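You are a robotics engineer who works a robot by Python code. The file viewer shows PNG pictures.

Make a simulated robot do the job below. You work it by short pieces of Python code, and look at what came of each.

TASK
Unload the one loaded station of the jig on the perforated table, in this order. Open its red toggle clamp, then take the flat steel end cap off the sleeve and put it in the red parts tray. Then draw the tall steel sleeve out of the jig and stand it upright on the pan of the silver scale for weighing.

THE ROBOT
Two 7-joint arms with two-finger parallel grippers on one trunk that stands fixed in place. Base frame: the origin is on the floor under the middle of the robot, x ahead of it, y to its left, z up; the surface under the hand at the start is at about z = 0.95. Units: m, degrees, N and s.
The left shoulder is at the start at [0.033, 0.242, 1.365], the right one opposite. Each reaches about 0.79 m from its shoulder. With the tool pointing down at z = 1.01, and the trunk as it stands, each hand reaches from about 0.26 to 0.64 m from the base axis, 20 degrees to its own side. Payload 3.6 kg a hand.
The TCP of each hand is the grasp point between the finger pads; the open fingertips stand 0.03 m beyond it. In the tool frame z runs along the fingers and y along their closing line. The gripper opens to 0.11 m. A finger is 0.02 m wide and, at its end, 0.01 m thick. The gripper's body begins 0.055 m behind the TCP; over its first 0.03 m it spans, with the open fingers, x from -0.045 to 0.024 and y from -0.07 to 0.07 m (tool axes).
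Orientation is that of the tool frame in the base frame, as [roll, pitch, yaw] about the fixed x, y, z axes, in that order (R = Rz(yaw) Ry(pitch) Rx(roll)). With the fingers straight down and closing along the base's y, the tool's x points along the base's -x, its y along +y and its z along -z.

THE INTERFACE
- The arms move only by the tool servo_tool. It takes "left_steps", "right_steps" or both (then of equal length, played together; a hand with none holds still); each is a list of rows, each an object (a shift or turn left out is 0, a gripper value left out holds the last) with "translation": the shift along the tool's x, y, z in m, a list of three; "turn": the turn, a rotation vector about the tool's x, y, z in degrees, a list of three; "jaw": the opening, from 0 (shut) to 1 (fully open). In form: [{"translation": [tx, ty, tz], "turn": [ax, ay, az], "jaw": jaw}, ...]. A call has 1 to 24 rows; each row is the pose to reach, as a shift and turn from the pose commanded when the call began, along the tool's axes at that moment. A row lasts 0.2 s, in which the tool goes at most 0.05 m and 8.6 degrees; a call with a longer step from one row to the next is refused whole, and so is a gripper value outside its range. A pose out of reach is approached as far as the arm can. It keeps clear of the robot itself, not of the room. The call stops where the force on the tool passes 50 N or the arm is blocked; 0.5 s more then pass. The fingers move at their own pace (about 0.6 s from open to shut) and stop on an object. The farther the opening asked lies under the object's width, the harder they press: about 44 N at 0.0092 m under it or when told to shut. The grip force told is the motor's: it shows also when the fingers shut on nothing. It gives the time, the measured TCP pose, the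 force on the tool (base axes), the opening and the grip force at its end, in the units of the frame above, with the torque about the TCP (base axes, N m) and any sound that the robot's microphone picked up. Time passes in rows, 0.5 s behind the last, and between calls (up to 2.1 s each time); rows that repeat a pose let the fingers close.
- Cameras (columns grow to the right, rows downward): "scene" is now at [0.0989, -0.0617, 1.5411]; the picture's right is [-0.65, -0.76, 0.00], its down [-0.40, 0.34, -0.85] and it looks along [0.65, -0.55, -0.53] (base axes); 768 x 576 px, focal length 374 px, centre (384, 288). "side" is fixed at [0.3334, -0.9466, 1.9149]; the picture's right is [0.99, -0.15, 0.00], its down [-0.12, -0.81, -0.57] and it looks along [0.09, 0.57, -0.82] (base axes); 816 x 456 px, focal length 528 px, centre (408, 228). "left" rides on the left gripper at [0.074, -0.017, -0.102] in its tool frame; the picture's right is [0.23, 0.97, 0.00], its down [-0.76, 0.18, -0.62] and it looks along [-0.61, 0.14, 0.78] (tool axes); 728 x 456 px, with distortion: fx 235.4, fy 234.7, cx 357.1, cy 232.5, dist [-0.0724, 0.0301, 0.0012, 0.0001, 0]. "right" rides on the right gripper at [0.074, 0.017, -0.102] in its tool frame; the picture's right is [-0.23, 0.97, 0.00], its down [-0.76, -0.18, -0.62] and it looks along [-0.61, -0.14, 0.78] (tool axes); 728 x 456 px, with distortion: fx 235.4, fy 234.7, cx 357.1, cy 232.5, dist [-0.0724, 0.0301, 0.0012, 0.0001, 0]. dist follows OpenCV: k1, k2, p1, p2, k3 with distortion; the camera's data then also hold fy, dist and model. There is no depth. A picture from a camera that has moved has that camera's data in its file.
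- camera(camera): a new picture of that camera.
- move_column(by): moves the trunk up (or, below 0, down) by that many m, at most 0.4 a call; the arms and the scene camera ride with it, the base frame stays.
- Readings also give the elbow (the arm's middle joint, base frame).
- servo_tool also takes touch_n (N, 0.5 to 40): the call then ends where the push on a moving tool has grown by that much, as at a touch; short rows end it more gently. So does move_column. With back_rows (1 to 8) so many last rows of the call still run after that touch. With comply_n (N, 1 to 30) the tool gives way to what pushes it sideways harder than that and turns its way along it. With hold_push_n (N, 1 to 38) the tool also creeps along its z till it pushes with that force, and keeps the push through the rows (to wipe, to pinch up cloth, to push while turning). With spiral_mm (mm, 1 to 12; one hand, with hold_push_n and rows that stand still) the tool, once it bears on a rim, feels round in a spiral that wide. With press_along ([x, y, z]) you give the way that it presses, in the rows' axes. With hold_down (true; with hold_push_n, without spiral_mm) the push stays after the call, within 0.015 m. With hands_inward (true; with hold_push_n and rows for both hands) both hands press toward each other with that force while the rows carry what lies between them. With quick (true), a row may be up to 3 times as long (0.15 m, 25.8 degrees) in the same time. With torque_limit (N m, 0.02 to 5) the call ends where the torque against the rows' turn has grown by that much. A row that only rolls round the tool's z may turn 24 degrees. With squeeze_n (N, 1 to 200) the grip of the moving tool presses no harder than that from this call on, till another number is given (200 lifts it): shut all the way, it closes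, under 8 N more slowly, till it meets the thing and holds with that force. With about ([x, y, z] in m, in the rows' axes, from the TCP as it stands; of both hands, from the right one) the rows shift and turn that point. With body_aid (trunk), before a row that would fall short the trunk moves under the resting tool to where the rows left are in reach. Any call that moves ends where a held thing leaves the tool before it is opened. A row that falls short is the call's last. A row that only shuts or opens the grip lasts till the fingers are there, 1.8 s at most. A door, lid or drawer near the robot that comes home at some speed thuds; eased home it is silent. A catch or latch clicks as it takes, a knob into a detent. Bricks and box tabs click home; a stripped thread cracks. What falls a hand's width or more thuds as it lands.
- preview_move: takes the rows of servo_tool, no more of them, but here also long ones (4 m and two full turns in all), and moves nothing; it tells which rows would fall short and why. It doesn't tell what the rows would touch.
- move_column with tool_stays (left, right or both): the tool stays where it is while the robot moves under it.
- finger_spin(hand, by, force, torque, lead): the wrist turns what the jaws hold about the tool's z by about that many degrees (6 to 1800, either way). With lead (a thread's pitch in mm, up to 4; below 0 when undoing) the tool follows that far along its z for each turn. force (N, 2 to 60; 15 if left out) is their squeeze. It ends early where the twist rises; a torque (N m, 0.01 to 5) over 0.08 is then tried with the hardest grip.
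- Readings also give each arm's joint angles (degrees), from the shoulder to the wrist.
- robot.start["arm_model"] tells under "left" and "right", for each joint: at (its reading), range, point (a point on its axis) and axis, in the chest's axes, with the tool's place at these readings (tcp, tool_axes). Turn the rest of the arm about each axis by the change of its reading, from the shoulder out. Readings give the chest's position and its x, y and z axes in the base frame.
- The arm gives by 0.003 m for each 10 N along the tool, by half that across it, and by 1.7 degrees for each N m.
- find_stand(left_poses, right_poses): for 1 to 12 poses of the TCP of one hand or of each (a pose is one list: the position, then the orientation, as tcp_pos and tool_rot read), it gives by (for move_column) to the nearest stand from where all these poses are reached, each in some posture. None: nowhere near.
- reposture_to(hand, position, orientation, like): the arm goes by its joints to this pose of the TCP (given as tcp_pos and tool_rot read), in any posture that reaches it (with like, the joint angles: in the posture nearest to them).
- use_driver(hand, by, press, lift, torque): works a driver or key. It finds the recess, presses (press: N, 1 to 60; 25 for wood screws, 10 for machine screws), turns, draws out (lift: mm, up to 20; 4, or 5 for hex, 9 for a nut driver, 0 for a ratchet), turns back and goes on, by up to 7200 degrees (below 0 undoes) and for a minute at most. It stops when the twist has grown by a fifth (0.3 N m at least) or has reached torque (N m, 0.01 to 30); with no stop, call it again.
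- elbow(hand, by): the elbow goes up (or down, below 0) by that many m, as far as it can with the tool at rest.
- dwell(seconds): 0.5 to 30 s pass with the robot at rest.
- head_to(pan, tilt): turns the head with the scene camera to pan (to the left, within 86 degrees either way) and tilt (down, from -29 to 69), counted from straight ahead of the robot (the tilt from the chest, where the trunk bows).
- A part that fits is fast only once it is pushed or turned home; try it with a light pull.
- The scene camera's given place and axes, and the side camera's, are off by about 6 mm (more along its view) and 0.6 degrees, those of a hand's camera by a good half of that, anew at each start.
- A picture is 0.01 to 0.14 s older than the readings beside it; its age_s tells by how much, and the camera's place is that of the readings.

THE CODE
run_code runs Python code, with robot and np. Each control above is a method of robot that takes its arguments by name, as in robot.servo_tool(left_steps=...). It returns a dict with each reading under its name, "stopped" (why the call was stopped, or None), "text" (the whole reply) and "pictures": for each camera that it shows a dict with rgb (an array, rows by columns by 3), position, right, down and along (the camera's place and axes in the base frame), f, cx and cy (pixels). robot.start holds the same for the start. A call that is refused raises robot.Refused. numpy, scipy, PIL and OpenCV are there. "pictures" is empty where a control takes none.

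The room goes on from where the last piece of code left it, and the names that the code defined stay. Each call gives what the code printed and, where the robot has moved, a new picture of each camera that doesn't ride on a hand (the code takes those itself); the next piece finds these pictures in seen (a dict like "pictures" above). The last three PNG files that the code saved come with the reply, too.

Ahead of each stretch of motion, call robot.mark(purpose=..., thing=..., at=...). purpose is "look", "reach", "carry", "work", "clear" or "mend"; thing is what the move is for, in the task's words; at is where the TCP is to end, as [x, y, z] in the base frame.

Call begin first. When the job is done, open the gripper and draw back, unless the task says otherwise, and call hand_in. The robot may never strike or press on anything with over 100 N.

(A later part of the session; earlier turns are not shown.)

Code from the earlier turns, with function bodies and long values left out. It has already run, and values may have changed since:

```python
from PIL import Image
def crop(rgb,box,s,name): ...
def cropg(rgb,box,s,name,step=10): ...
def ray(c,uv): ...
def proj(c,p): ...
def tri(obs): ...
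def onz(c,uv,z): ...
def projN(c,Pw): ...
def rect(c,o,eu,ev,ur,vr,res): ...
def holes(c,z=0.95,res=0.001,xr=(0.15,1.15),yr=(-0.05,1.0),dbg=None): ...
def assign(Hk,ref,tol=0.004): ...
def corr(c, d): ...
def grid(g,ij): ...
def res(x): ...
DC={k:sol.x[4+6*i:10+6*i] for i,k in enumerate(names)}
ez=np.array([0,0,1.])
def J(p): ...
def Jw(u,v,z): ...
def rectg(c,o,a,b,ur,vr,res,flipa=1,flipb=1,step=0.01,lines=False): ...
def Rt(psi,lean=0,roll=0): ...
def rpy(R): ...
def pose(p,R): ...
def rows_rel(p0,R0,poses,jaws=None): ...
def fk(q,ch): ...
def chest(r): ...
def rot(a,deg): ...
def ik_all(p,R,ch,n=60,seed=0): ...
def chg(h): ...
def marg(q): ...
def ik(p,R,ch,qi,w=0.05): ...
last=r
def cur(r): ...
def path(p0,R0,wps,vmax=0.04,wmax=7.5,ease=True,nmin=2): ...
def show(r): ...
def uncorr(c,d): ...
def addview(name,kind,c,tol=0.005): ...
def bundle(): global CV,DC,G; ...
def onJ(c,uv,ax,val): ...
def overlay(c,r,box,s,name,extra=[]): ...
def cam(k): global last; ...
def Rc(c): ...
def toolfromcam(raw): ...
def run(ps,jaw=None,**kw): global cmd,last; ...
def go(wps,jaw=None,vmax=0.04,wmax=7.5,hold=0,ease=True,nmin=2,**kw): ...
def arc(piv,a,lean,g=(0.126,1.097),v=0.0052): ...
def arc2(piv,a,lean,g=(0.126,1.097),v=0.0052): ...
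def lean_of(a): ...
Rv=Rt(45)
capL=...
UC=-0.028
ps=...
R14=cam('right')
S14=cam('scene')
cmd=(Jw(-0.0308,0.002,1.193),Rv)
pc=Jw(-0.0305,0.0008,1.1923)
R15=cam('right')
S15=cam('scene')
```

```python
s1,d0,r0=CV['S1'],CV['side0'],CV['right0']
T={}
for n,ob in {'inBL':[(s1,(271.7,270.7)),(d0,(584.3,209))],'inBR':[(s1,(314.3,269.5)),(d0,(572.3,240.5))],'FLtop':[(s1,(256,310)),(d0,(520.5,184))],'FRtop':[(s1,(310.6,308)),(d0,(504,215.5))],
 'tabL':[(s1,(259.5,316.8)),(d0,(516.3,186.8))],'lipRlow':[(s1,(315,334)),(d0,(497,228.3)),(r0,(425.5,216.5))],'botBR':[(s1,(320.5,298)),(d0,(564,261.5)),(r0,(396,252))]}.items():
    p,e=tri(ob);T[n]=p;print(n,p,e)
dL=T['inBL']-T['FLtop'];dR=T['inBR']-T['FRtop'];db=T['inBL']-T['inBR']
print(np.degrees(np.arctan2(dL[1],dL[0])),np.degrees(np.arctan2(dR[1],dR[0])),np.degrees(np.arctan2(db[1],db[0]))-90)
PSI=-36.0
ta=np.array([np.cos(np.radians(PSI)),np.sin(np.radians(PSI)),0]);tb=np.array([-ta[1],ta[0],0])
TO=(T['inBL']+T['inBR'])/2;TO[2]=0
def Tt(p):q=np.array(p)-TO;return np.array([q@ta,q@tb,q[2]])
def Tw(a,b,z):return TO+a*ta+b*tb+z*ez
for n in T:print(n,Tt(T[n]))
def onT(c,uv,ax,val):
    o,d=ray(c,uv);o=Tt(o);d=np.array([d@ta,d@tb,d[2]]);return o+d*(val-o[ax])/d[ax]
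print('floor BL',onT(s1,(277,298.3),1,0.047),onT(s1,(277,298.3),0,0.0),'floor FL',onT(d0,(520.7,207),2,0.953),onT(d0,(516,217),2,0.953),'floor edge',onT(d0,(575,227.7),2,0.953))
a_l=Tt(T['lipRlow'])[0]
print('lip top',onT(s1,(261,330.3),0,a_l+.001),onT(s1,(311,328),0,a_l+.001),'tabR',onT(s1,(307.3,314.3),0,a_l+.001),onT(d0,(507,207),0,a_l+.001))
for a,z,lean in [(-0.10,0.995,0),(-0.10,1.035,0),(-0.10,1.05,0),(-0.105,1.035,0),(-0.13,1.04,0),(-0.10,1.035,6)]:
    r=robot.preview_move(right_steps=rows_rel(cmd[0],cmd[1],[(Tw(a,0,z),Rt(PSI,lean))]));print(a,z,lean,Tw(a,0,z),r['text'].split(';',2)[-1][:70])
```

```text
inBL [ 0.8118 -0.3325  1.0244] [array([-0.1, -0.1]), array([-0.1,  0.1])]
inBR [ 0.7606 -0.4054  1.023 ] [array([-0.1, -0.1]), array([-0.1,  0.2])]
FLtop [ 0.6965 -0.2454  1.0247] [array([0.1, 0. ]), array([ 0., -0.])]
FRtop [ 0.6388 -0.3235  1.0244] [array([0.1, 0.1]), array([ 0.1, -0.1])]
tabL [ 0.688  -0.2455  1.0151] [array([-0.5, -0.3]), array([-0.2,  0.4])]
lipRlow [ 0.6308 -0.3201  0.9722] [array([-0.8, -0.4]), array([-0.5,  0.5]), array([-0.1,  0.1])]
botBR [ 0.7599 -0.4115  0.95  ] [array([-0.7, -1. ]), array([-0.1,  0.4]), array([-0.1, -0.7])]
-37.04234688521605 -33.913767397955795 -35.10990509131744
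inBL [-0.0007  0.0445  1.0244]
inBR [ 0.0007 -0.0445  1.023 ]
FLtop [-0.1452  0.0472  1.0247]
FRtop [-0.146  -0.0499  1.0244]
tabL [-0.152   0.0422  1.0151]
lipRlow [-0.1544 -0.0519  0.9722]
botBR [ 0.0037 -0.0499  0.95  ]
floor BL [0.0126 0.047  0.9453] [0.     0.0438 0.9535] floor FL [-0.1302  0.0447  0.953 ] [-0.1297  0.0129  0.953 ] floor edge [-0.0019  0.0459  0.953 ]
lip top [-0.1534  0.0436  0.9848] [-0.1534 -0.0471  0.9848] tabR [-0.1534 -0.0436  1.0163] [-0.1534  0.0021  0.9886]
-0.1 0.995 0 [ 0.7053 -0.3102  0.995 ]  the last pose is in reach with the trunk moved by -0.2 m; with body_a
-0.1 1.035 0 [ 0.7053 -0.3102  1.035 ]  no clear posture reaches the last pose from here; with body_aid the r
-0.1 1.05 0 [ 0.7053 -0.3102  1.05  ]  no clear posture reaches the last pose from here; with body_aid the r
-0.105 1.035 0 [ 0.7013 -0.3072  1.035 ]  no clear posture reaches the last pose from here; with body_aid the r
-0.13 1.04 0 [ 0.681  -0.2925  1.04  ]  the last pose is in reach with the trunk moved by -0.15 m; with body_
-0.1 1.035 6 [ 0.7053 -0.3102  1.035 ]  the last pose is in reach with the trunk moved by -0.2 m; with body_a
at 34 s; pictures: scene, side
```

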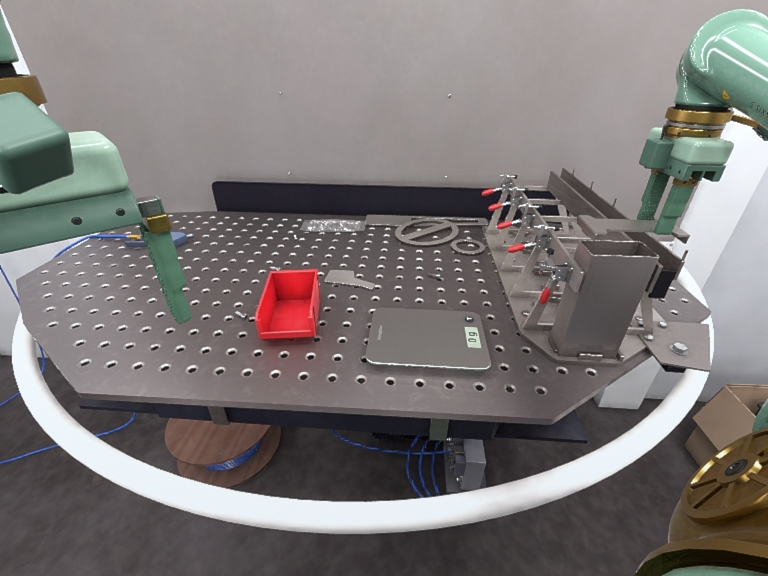

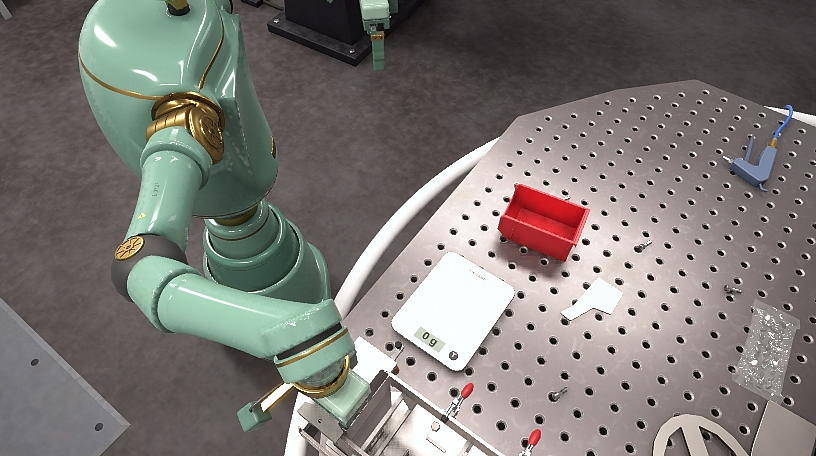

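```python
ch=chest(last);qn=np.array(last['right_joint angles'])
W2=np.array([0.54,-0.41,1.28])
def sim(qa,qb,ch,n=10):
    for t in np.linspace(0,1,n+1):
        p,R,pp=fk(qa+(qb-qa)*t,ch)
        cs=[p+R@np.array([x,y,0.0405]) for x in (0.0355,-0.0965) for y in (-.034,.034)]
        print(round(t,1),J(p),'tilt',round(np.degrees(np.arccos(-R[2,2])),1),'psi',round(np.degrees(np.arctan2(-R[1,0],-R[0,0]))),'capmin',round(min(c[2] for c in cs),3),'elbow',pp[3])
for W2,psi in [(np.array([0.54,-0.41,1.28]),-25)]:
    for qi in ([150,55,-120,70,135,-125,60],[110,55,-80,70,140,-140,70]):
        qb,e=ik(W2,Rt(psi),ch,np.array(qi,float));print(np.round(qb),e,marg(qb))
    sim(qn,qb,ch)
for zz in (0.8,0.9,1.0,1.05):
    a=onz(CV['scene0'],(384,537),zz);b=onz(CV['scene0'],(200,503),zz)
    print(zz,a,proj(CV['side0'],a),b,proj(CV['side0'],b))
pv=robot.preview_move(right_steps=rows_rel(cmd[0],cmd[1],[(Jw(0.12,-0.03,1.25),Rt(25)),(np.array([0.45,-0.50,1.27]),Rt(5)),(W2,Rt(-25))]));print(pv['text'])
```

```text
[ 127.   43. -105.   55.  158. -139.   90.] 0.00026886528240775226 6.107385722715691
[ 127.   43. -105.   55.  158. -139.   90.] 0.0002688747521695354 6.107202252247447
0.0 [-0.0308  0.0011  1.2303] tilt 0.6 psi 44 capmin 1.19 elbow [ 0.0591 -0.5472  1.323 ]
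0.1 [-0.0168  0.0006  1.1814] tilt 7.1 psi 34 capmin 1.135 elbow [ 0.0641 -0.553   1.2903]
0.2 [0.0157 0.0022 1.1409] tilt 13.3 psi 25 capmin 1.091 elbow [ 0.0796 -0.5545  1.262 ]
0.3 [0.0622 0.0048 1.1129] tilt 18.3 psi 17 capmin 1.06 elbow [ 0.1039 -0.5517  1.2409]
0.4 [0.1173 0.0069 1.0996] tilt 21.7 psi 12 capmin 1.047 elbow [ 0.1341 -0.5447  1.2293]
0.5 [0.1757 0.0071 1.1013] tilt 23.1 psi 7 capmin 1.05 elbow [ 0.1674 -0.5339  1.2286]
0.6 [0.2323 0.0046 1.1171] tilt 22.3 psi 3 capmin 1.063 elbow [ 0.2003 -0.5196  1.2393]
0.7 [ 0.2832 -0.0005  1.1448] tilt 19.5 psi -2 capmin 1.087 elbow [ 0.2295 -0.5023  1.2606]
0.8 [ 0.3255 -0.008   1.1824] tilt 14.6 psi -8 capmin 1.125 elbow [ 0.2521 -0.4823  1.2913]
0.9 [ 0.3574 -0.0174  1.2279] tilt 8.0 psi -16 capmin 1.176 elbow [ 0.2659 -0.4601  1.3291]
1.0 [ 0.3778 -0.0281  1.28  ] tilt 0.6 psi -25 capmin 1.239 elbow [ 0.2691 -0.4363  1.3714]
0.8 [ 0.3533 -0.2809  0.8   ] [372.2784 269.8225] [ 0.629  -0.0497  0.8   ] [462.6107 184.9551]
0.9 [ 0.3192 -0.2513  0.9   ] [354.0741 238.8753] [ 0.5575 -0.0515  0.9   ] [439.0723 163.7869]
1.0 [ 0.2852 -0.2217  1.    ] [333.7223 204.2773] [ 0.486  -0.0533  1.    ] [412.2194 139.638 ]
1.05 [ 0.2682 -0.2069  1.05  ] [322.6187 185.4014] [ 0.4503 -0.0542  1.05  ] [397.3234 126.2419]
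every row is in reach
at 34 s; pictures: scene, side
```

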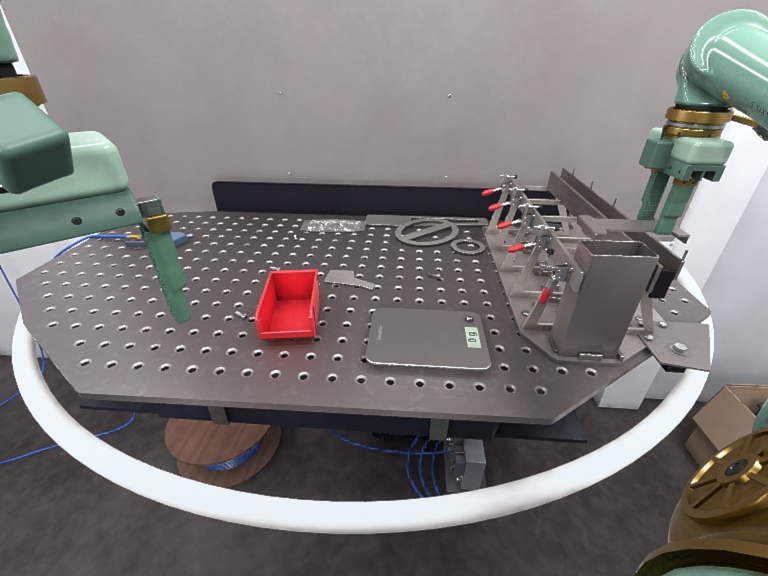

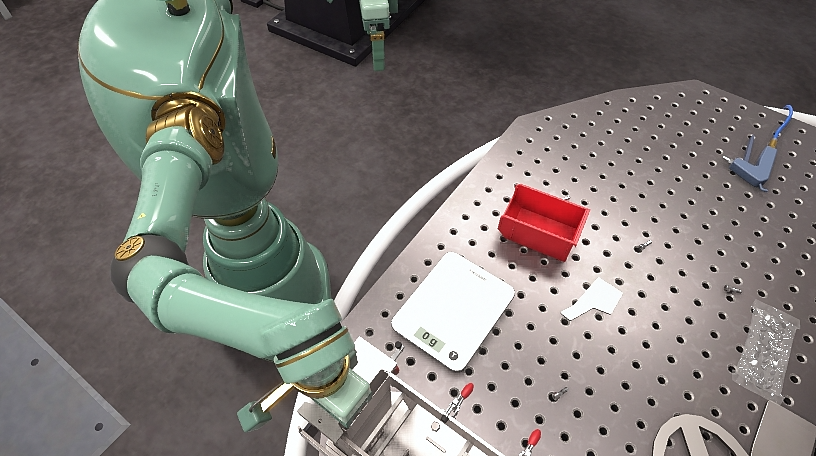

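```python
def test(wps,label=''):
    ps=path(cmd[0],cmd[1],wps,vmax=0.042)
    pv=robot.preview_move(right_steps=rows_rel(cmd[0],cmd[1],ps[:24]));print(label,len(ps),pv['text'][:150]);return ps
end=(np.array([0.585,-0.27,1.09]),Rt(-35))
for x,y,z in [(0.33,-0.54,1.16),(0.33,-0.54,1.12),(0.33,-0.54,1.08),(0.31,-0.55,1.12),(0.31,-0.55,1.08),(0.29,-0.56,1.12),(0.36,-0.53,1.10)]:
    w=np.array([x,y,z])
    test([(Jw(0.03,-0.075,1.222),Rt(35)),(w,Rt(15)),(np.array([0.45,-0.46,min(z,1.10)]),Rt(-10)),end],str((x,y,z))+str(J(w)))
test([(Jw(0.15,-0.03,1.222),Rt(25)),end],'direct')
```

```text
(0.33, -0.54, 1.16)[ 0.1373 -0.0841  1.16  ] 16 every row is in reach
(0.33, -0.54, 1.12)[ 0.1373 -0.0841  1.12  ] 17 every row is in reach
(0.33, -0.54, 1.08)[ 0.1373 -0.0841  1.08  ] 19 every row is in reach
(0.31, -0.55, 1.12)[ 0.116  -0.0911  1.12  ] 17 every row is in reach
(0.31, -0.55, 1.08)[ 0.116  -0.0911  1.08  ] 19 every row is in reach
(0.29, -0.56, 1.12)[ 0.0948 -0.0981  1.12  ] 18 every row is in reach
(0.36, -0.53, 1.1)[ 0.1656 -0.07    1.1   ] 18 every row is in reach
direct 14 right hand would fall short: row 14 (row 14: joint 1, 2 at its end (1 is at the shoulder); short by 0.01 m and 1.0 degrees; another posture of the arm
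at 34 s; pictures: scene, side
```

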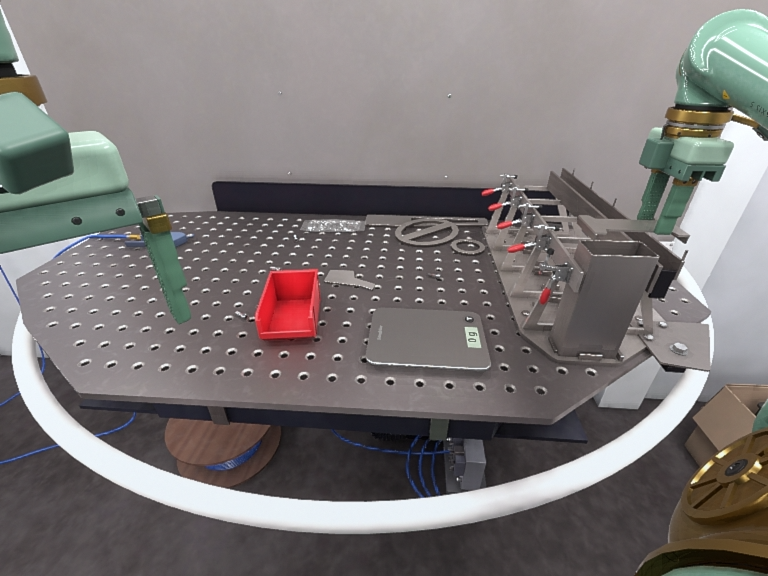

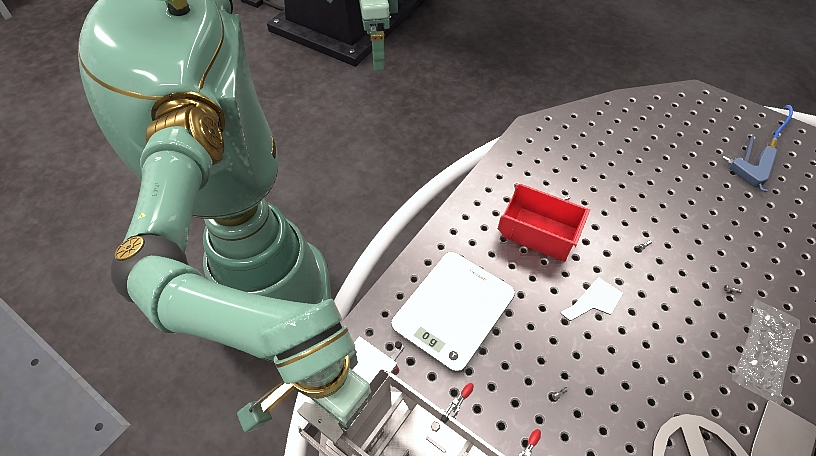

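```python
def test(wps,label=''):
    ps=path(cmd[0],cmd[1],wps,vmax=0.042)
    pv=robot.preview_move(right_steps=rows_rel(cmd[0],cmd[1],ps[:23]+[(np.array([0.63,-0.24,1.02]),Rt(-35))]));print(label,len(ps),pv['text'][:130]);return ps
end=(np.array([0.57,-0.34,1.09]),Rt(-35))
for x,y,z in [(0.33,-0.54,1.19),(0.33,-0.54,1.16),(0.33,-0.54,1.12),(0.33,-0.54,1.08),(0.31,-0.55,1.16),(0.31,-0.55,1.12),(0.31,-0.55,1.08),(0.29,-0.56,1.12),(0.36,-0.53,1.14),(0.36,-0.53,1.10)]:
    w=np.array([x,y,z])
    test([(Jw(0.03,-0.075,1.222),Rt(35)),(w,Rt(15)),(np.array([0.45,-0.46,min(z,1.11)]),Rt(-10)),end],str((x,y,z))+str(J(w)))
test([(Jw(0.15,-0.03,1.222),Rt(25)),end],'direct')
```

```text
(0.33, -0.54, 1.19)[ 0.1373 -0.0841  1.19  ] 14 right hand would fall short: row 15 (row 15: joint 1, 2 at its end (1 is at the shoulder); short by 0.089 m and 0.0 degrees; anoth
(0.33, -0.54, 1.16)[ 0.1373 -0.0841  1.16  ] 14 every row is in reach
(0.33, -0.54, 1.12)[ 0.1373 -0.0841  1.12  ] 15 every row is in reach
(0.33, -0.54, 1.08)[ 0.1373 -0.0841  1.08  ] 17 every row is in reach
(0.31, -0.55, 1.16)[ 0.116  -0.0911  1.16  ] 14 every row is in reach
(0.31, -0.55, 1.12)[ 0.116  -0.0911  1.12  ] 16 every row is in reach
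(0.31, -0.55, 1.08)[ 0.116  -0.0911  1.08  ] 18 every row is in reach
(0.29, -0.56, 1.12)[ 0.0948 -0.0981  1.12  ] 16 every row is in reach
(0.36, -0.53, 1.14)[ 0.1656 -0.07    1.14  ] 15 every row is in reach
(0.36, -0.53, 1.1)[ 0.1656 -0.07    1.1   ] 17 every row is in reach
direct 13 right hand would fall short: row 14 (row 14: joint 1, 2 at its end (1 is at the shoulder); short by 0.094 m and 0.0 degrees; anoth
at 34 s; pictures: scene, side
```

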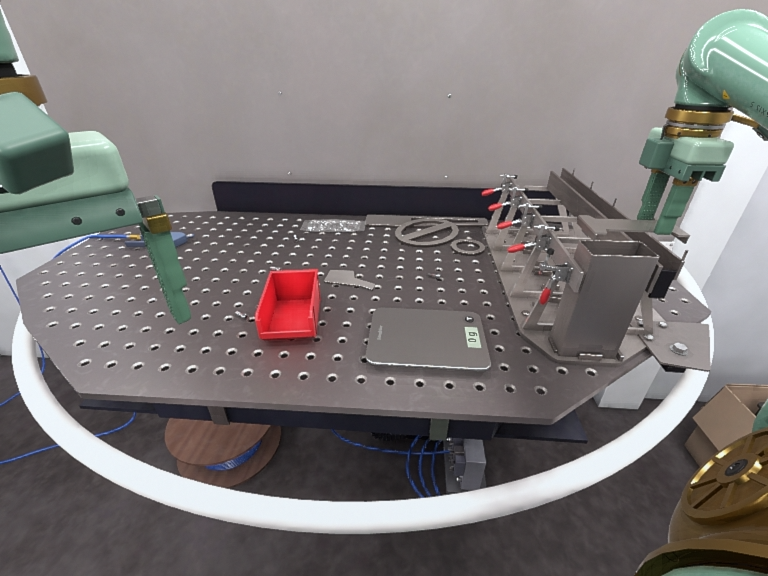

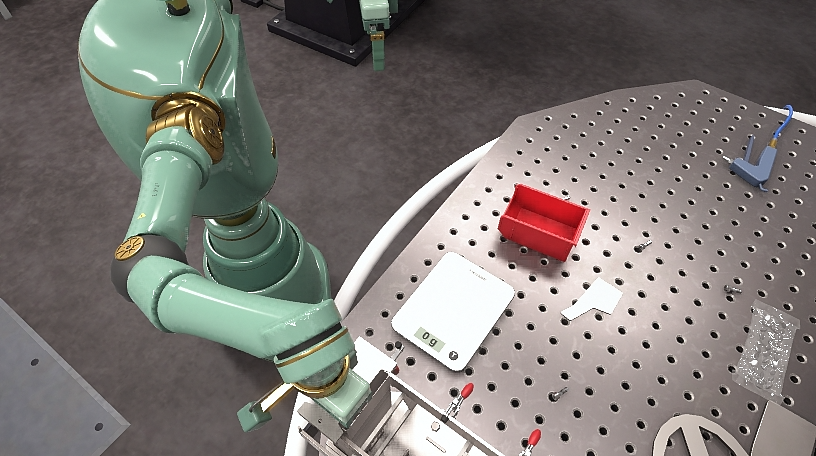

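```python
PSI=-35.5
ta=np.array([np.cos(np.radians(PSI)),np.sin(np.radians(PSI)),0]);tb=np.array([-ta[1],ta[0],0])
BOX={'sleeve':((-.041,-.029,.95),(.058,.029,1.164)),'rail':((.055,-.031,1.08),(.063,.6,1.128)),'rear':((-.085,-.035,1.08),(-.044,.6,1.182)),'clamp':((.06,-.01,1.04),(.118,.02,1.157)),'clamp2':((.05,.11,1.08),(.143,.14,1.152)),'scale':((.183,-.085,.95),(.405,.085,.972))}
def bdist(q,b):return np.linalg.norm(np.maximum(0,np.maximum(np.array(b[0])-q,q-np.array(b[1]))))
def clear(ps,loc,skip=()):
    out={}
    full=[]
    for a,b in zip([cmd]+ps[:-1],ps):
        for t in (0.33,0.66,1):full.append((a[0]+(b[0]-a[0])*t,b[1] if t>.5 else a[1]))
    for k,b in BOX.items():
        if k in skip:continue
        out[k]=round(min(bdist(J(p+R@np.array(x)),b) for p,R in full for x in loc),4)
    return out
capP=[(x,y,0.0405) for x in np.linspace(-0.0965,0.0355,7) for y in (-.034,0,.034)]
wps=[(Jw(0.025,-0.08,1.225),Rt(39)),(Jw(0.135,-0.097,1.135),Rt(18)),(np.array([0.46,-0.45,1.10]),Rt(-10)),(Tw(-0.19,0,1.08),Rt(PSI))]
ps=test(wps,'carry');cl=clear(ps,capP);print(cl)
print([np.round(Tt(p[0]),3) for p in ps[-5:]])
chx=(np.array([0.115,0,1.03]),rot([0,1,0],15))
for a,z,l in [(-0.19,1.08,0),(-0.112,1.037,3),(-0.1,0.998,0)]:
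    q,e=ik(Tw(a,0,z),Rt(PSI,l),chx,np.array([127,22,-99,33,149,-131,94.]));print(np.round(q),round(e,2))
```

```text
carry 17 every row is in reach
{'sleeve': np.float64(0.0215), 'rail': np.float64(0.0368), 'rear': np.float64(0.0052), 'clamp': np.float64(0.0298), 'clamp2': np.float64(0.09), 'scale': np.float64(0.0713)}
[array([-0.196, -0.149,  1.088]), array([-0.191, -0.107,  1.084]), array([-0.189, -0.065,  1.082]), array([-0.189, -0.022,  1.08 ]), array([-0.19,  0.  ,  1.08])]
[ 136.   29. -100.   57.  164. -140.  119.] 0.0
[ 124.   22.  -85.   34.  141. -140.  102.] 0.0
[ 118.   19.  -78.   26.  134. -139.   96.] 0.0
at 34 s; pictures: scene, side
```

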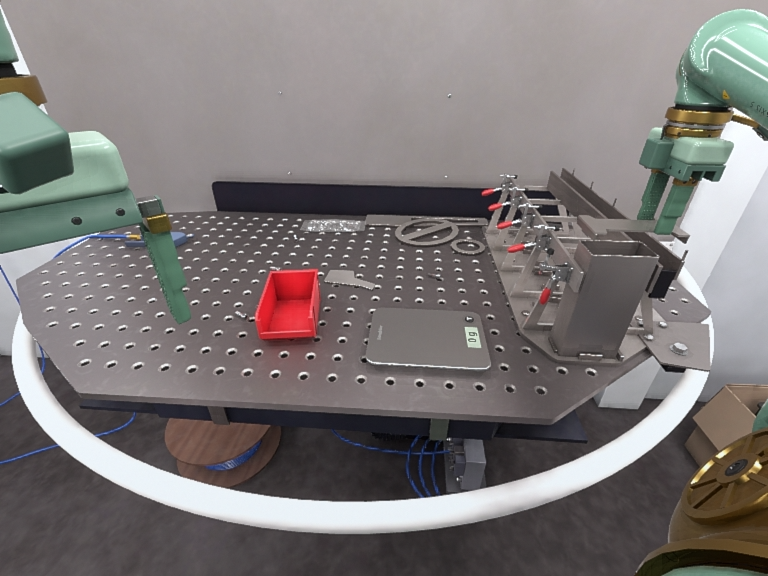

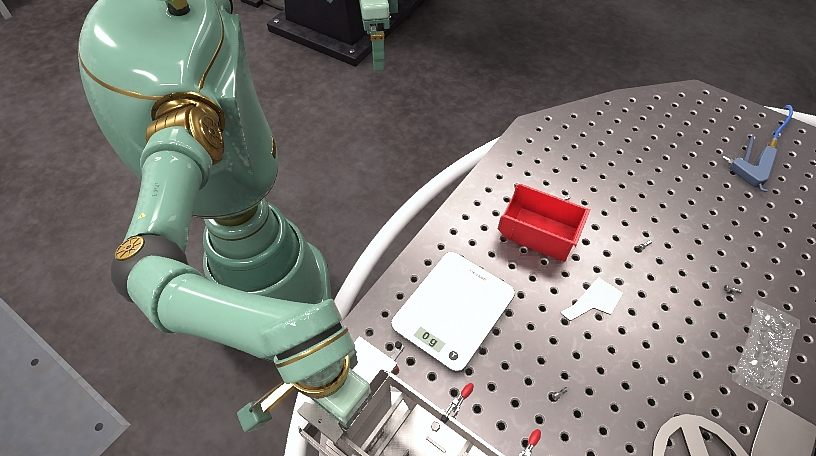

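```python
wps=[(Jw(0.025,-0.08,1.231),Rt(39)),(Jw(0.135,-0.097,1.135),Rt(18)),(np.array([0.47,-0.445,1.10]),Rt(-10)),(Tw(-0.172,0,1.077),Rt(PSI,4))]
ps=test(wps,'carry');print(clear(ps,capP))
pv=robot.preview_move(right_steps=rows_rel(cmd[0],cmd[1],ps+[(np.array([0.63,-0.24,1.02]),Rt(-35))]))
if 'every row' in pv['text']:
    run(ps)
R16=cam('right');S16=cam('scene');D16=cam('side')
print('cam est',Tt(toolfromcam(uncorr(R16,DC['right']))[0]),'tcp',Tt(last['right_tcp_pos']),'cmd',Tt(cmd[0]))
Image.fromarray(R16['rgb']).resize((1456,912),Image.LANCZOS).save('a.png')
```

```text
carry 18 every row is in reach
{'sleeve': np.float64(0.0242), 'rail': np.float64(0.0392), 'rear': np.float64(0.0062), 'clamp': np.float64(0.0312), 'clamp2': np.float64(0.0899), 'scale': np.float64(0.0693)}
t 39.0 stop None J [ 0.5502 -0.0456  1.0766] p [ 0.6498 -0.276   1.0766] rot [-179.9, 3.8, 144.1] F [0.7, -0.9, -2.4] T [0.02, 0.07, -0.03] w 0.0416 gf 43.7 q [85.3, 17.2, -50.5, 38.7, 96.2, -126.2, 93.6] chest [0.0351, -0.0003, 1.2528]
  > right joints allow a turn about the tool's z of: [80.0, -260.0]
   Fj [-0.1  1.1 -2.4] cmd [ 0.5525 -0.0531  1.077 ]
cam est [-0.1658 -0.0039  1.0759] tcp [-0.165  -0.0036  1.0766] cmd [-0.172 -0.     1.077]
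at 39 s; pictures: scene, side, a.png
```

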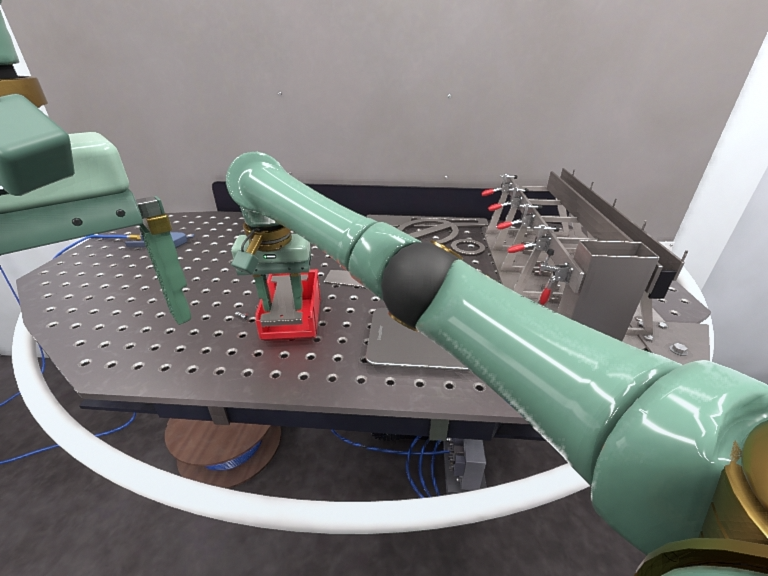

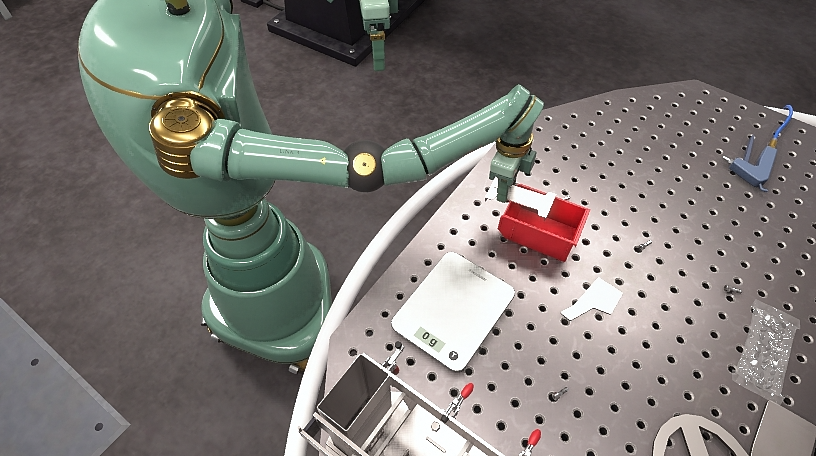

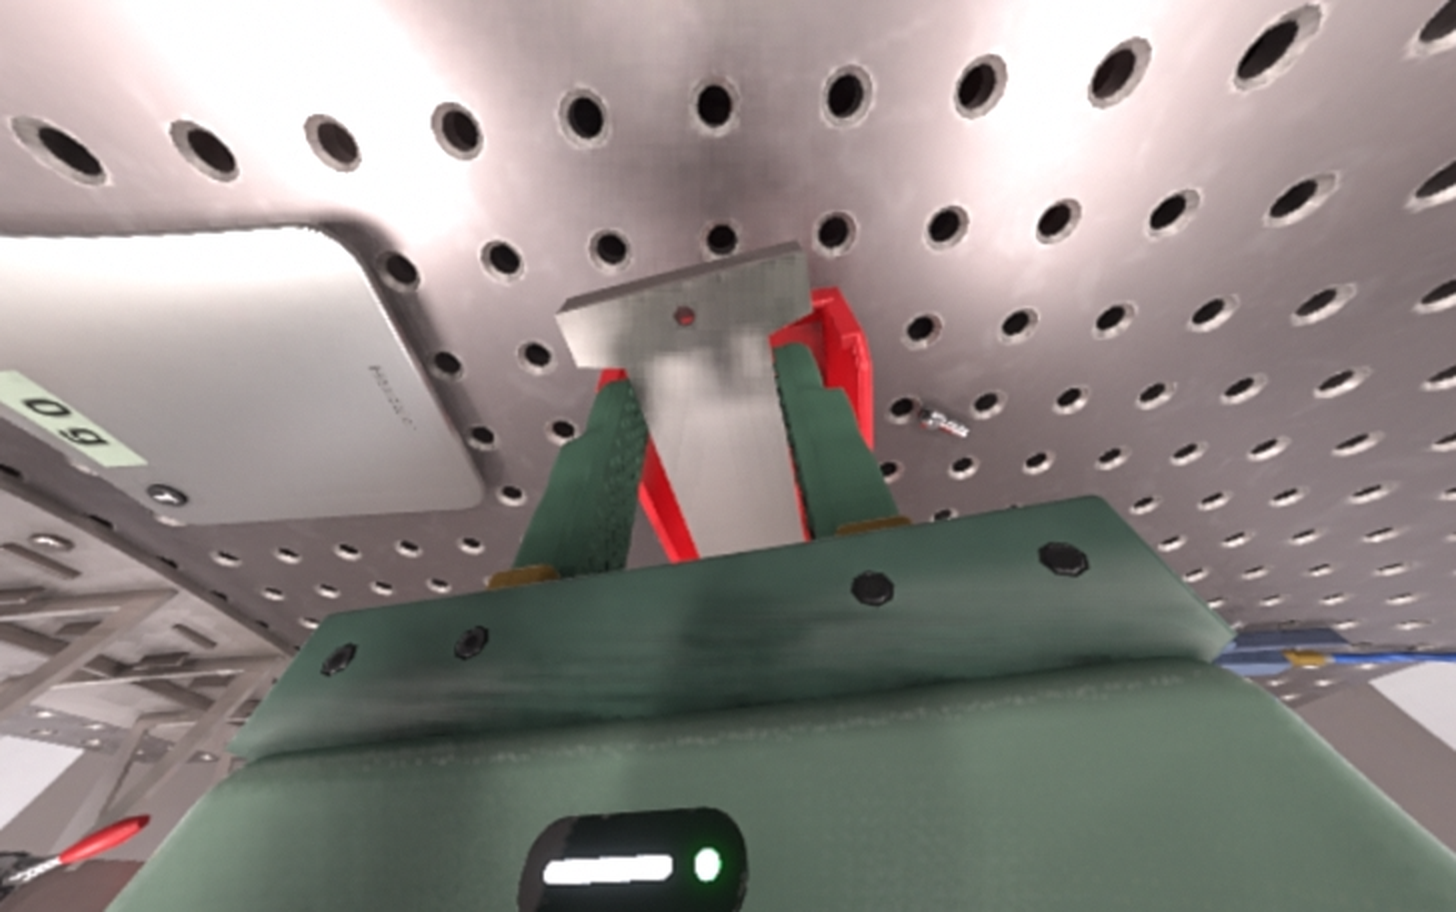

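```python
r=robot.move_column(by=-0.21,tool_stays='right');last=r;print(r['text'])
R17=cam('right');S17=cam('scene');D17=cam('side')
pcam,Rcam=toolfromcam(uncorr(R17,DC['right']))
print('cam est',Tt(pcam),'tcp',Tt(last['right_tcp_pos']))
cmd=((pcam+np.array(last['right_tcp_pos']))/2,Rcam)
ent=[(Tw(-0.135,0,1.052),Rt(PSI,4)),(Tw(-0.113,0,1.040),Rt(PSI,3)),(Tw(-0.104,0,1.018),Rt(PSI,1)),(Tw(-0.101,0,1.0),Rt(PSI,-1)),(Tw(-0.101,0,0.994),Rt(PSI,-1))]
print(robot.preview_move(right_steps=rows_rel(cmd[0],cmd[1],ent))['text'])
trayL=[[Tw(-0.152,0.0425,1.016),Tw(-0.146,0.046,1.0245),Tw(0,0.045,1.0245),Tw(0,-0.045,1.0245),Tw(-0.146,-0.046,1.0245),Tw(-0.152,-0.0425,1.016),Tw(-0.153,-0.0425,0.986),Tw(-0.153,0.0425,0.986),Tw(-0.152,0.0425,1.016)]]
def capline(p,R):return [p+R@np.array([x,y,0.0268]) for x,y in [(0.0355,.034),(0.0355,-.034),(-0.0965,-.034),(-0.0965,.034),(0.0355,.034)]]
overlay(R17,last,(240,90,480,300),4,'a.png',extra=trayL+[capline(*cmd)])
overlay(D17,last,(470,150,610,280),7,'b.png',extra=trayL+[capline(*cmd)])
u,v=proj(S17,Tw(-0.1,0,1.02)).astype(int)
overlay(S17,last,(u-70,v-70,u+70,v+70),7,'c.png',extra=trayL+[capline(*cmd)])
```

```text
clock: 42.8
left_tcp_pos: [0.411, -0.0337, 1.0684]
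left_tool_rot: [-180.0, 0.1, -180.0]
left_wrist_force: [0.1, 0.1, 0.1]
left_wrist_torque: [0.0, -0.01, -0.01]
left_grip_width: 0.1102
left_grasp_force: 0.0
left_joint angles: [145.3, 7.2, -89.2, 94.0, -89.5, 113.2, -129.1]
left_elbow: [0.3764, 0.2524, 1.2281]
right_tcp_pos: [0.6491, -0.2768, 1.0771]
right_tool_rot: [-179.8, 3.9, 144.1]
right_wrist_force: [-0.5, 1.0, -1.2]
right_wrist_torque: [0.06, 0.05, -0.01]
right_grip_width: 0.0416
right_grasp_force: 44.0
right_joint angles: [124.7, 28.1, -73.2, 54.8, 155.0, -160.1, 133.3]
right_elbow: [0.404, -0.3651, 1.1286]
trunk travel left (down, up): [-0.155, 0.608]
chest position: [0.1098, -0.0009, 1.0428]
chest axes: [[0.9522, 0.0, -0.3054], [0.0, 1.0, 0.0002], [0.3054, -0.0002, 0.9522]]
head pan, tilt: [-40.4, 31.7]
cam est [-0.1651 -0.0053  1.0773] tcp [-0.1651 -0.0046  1.0771]
every row is in reach
at 43 s; pictures: scene, side, a.png, b.png, c.png
```

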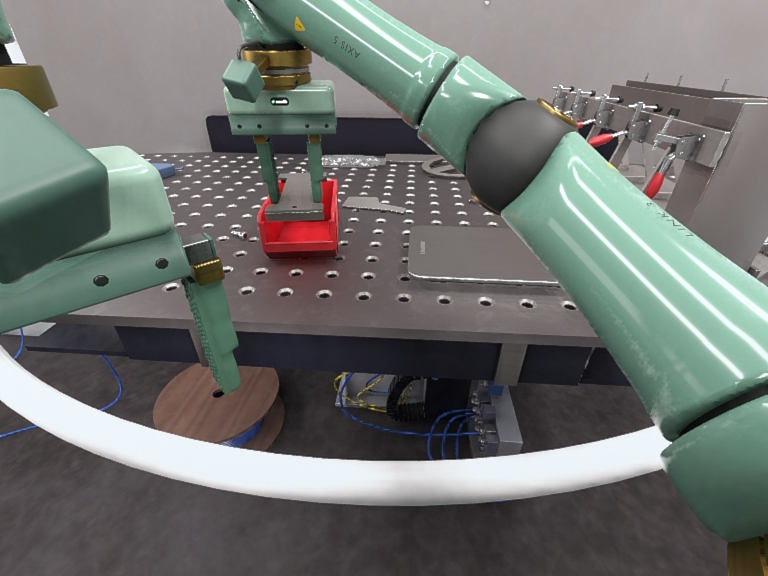

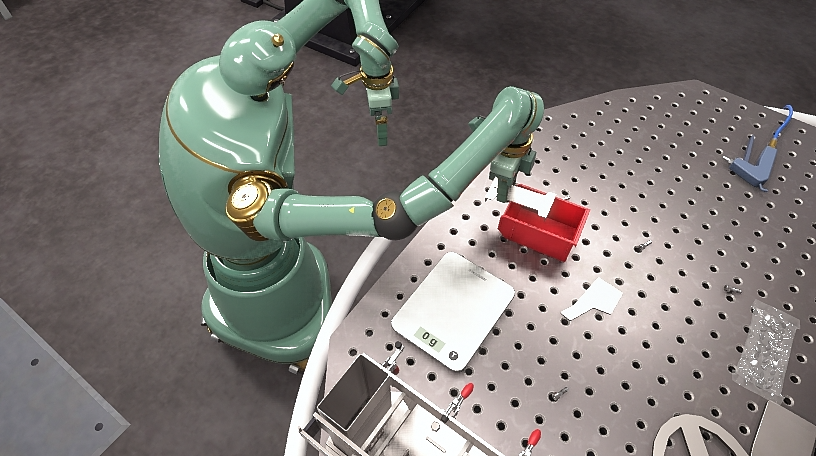

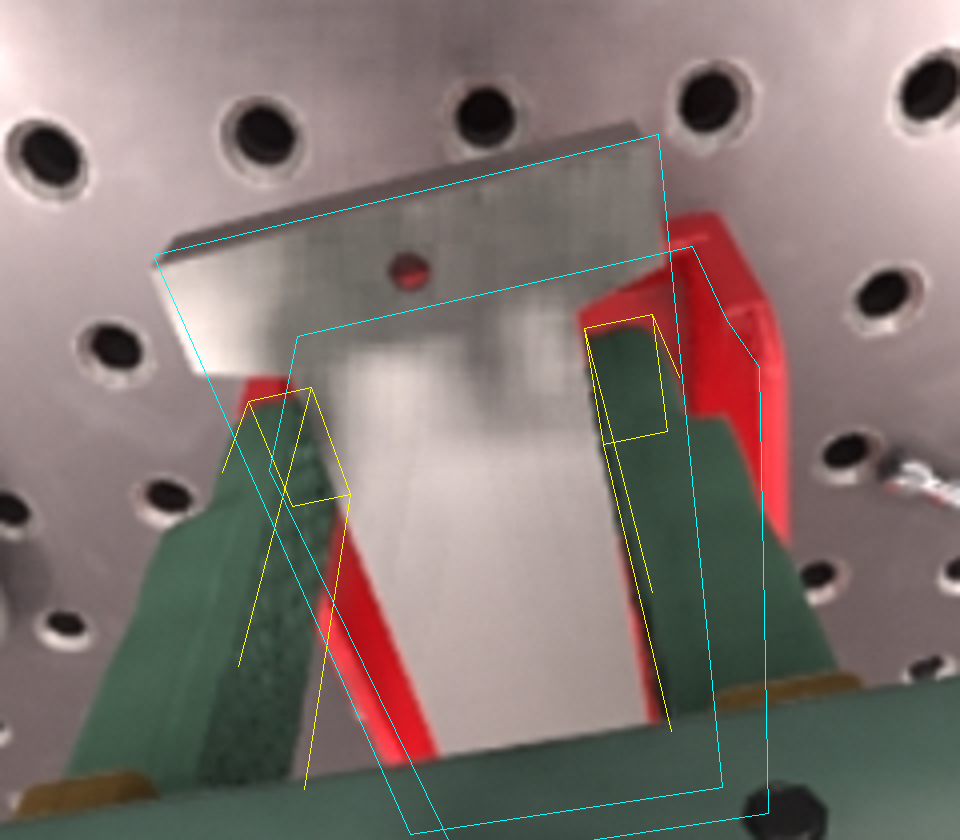

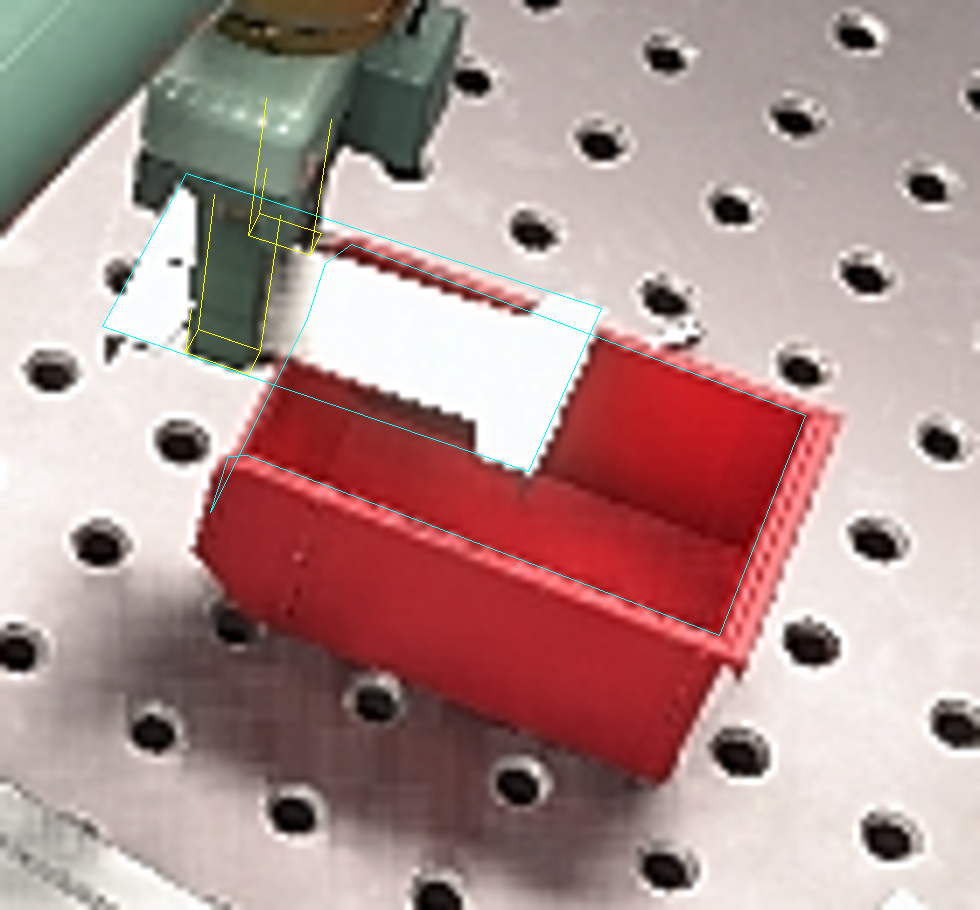

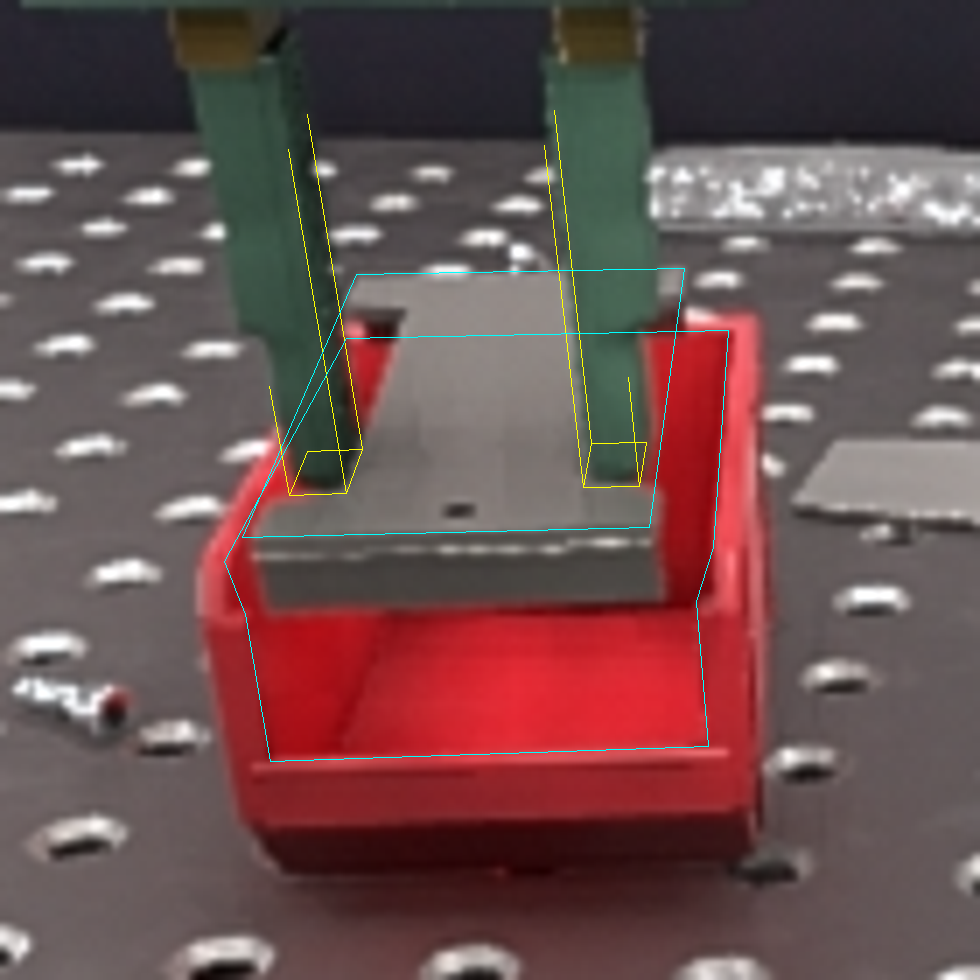

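```python
robot.mark(purpose='carry',thing='flat steel end cap',at=[float(x) for x in Tw(-0.101,0,0.997)])
go([(Tw(-0.135,0,1.054),Rt(PSI,4)),(Tw(-0.114,0,1.040),Rt(PSI,3)),(Tw(-0.105,0,1.016),Rt(PSI,1))],vmax=0.018)
R18=cam('right');S18=cam('scene');D18=cam('side')
pcam,Rcam=toolfromcam(uncorr(R18,DC['right']))
print('cam est',Tt(pcam),'tcp',Tt(last['right_tcp_pos']))
overlay(R18,last,(200,40,520,300),3,'a.png',extra=trayL+[capline(pcam,Rcam)])
overlay(D18,last,(470,150,610,280),7,'b.png',extra=trayL+[capline(pcam,Rcam)])
u,v=proj(S18,Tw(-0.1,0,1.02)).astype(int)
overlay(S18,last,(u-70,v-70,u+70,v+70),7,'c.png')
```

```text
t 44.6 stop None J [0.5646 0.0115 1.0161] p [ 0.7003 -0.3063  1.0161] rot [-179.9, 1.2, 144.7] F [0.6, 0.7, -2.3] T [0.02, 0.01, -0.05] w 0.0416 gf 43.7 q [119.1, 18.9, -66.3, 29.3, 128.0, -145.5, 102.0] chest [0.1105, -0.0006, 1.0408]
  > right joints allow a turn about the tool's z of: [80.0, -280.0]
   Fj [ 0.9 -0.1 -2.3] cmd [0.5637 0.0129 1.016 ]
cam est [-0.1068  0.0007  1.0157] tcp [-0.1063  0.0011  1.0161]
at 45 s; pictures: scene, side, a.png, b.png, c.png
```

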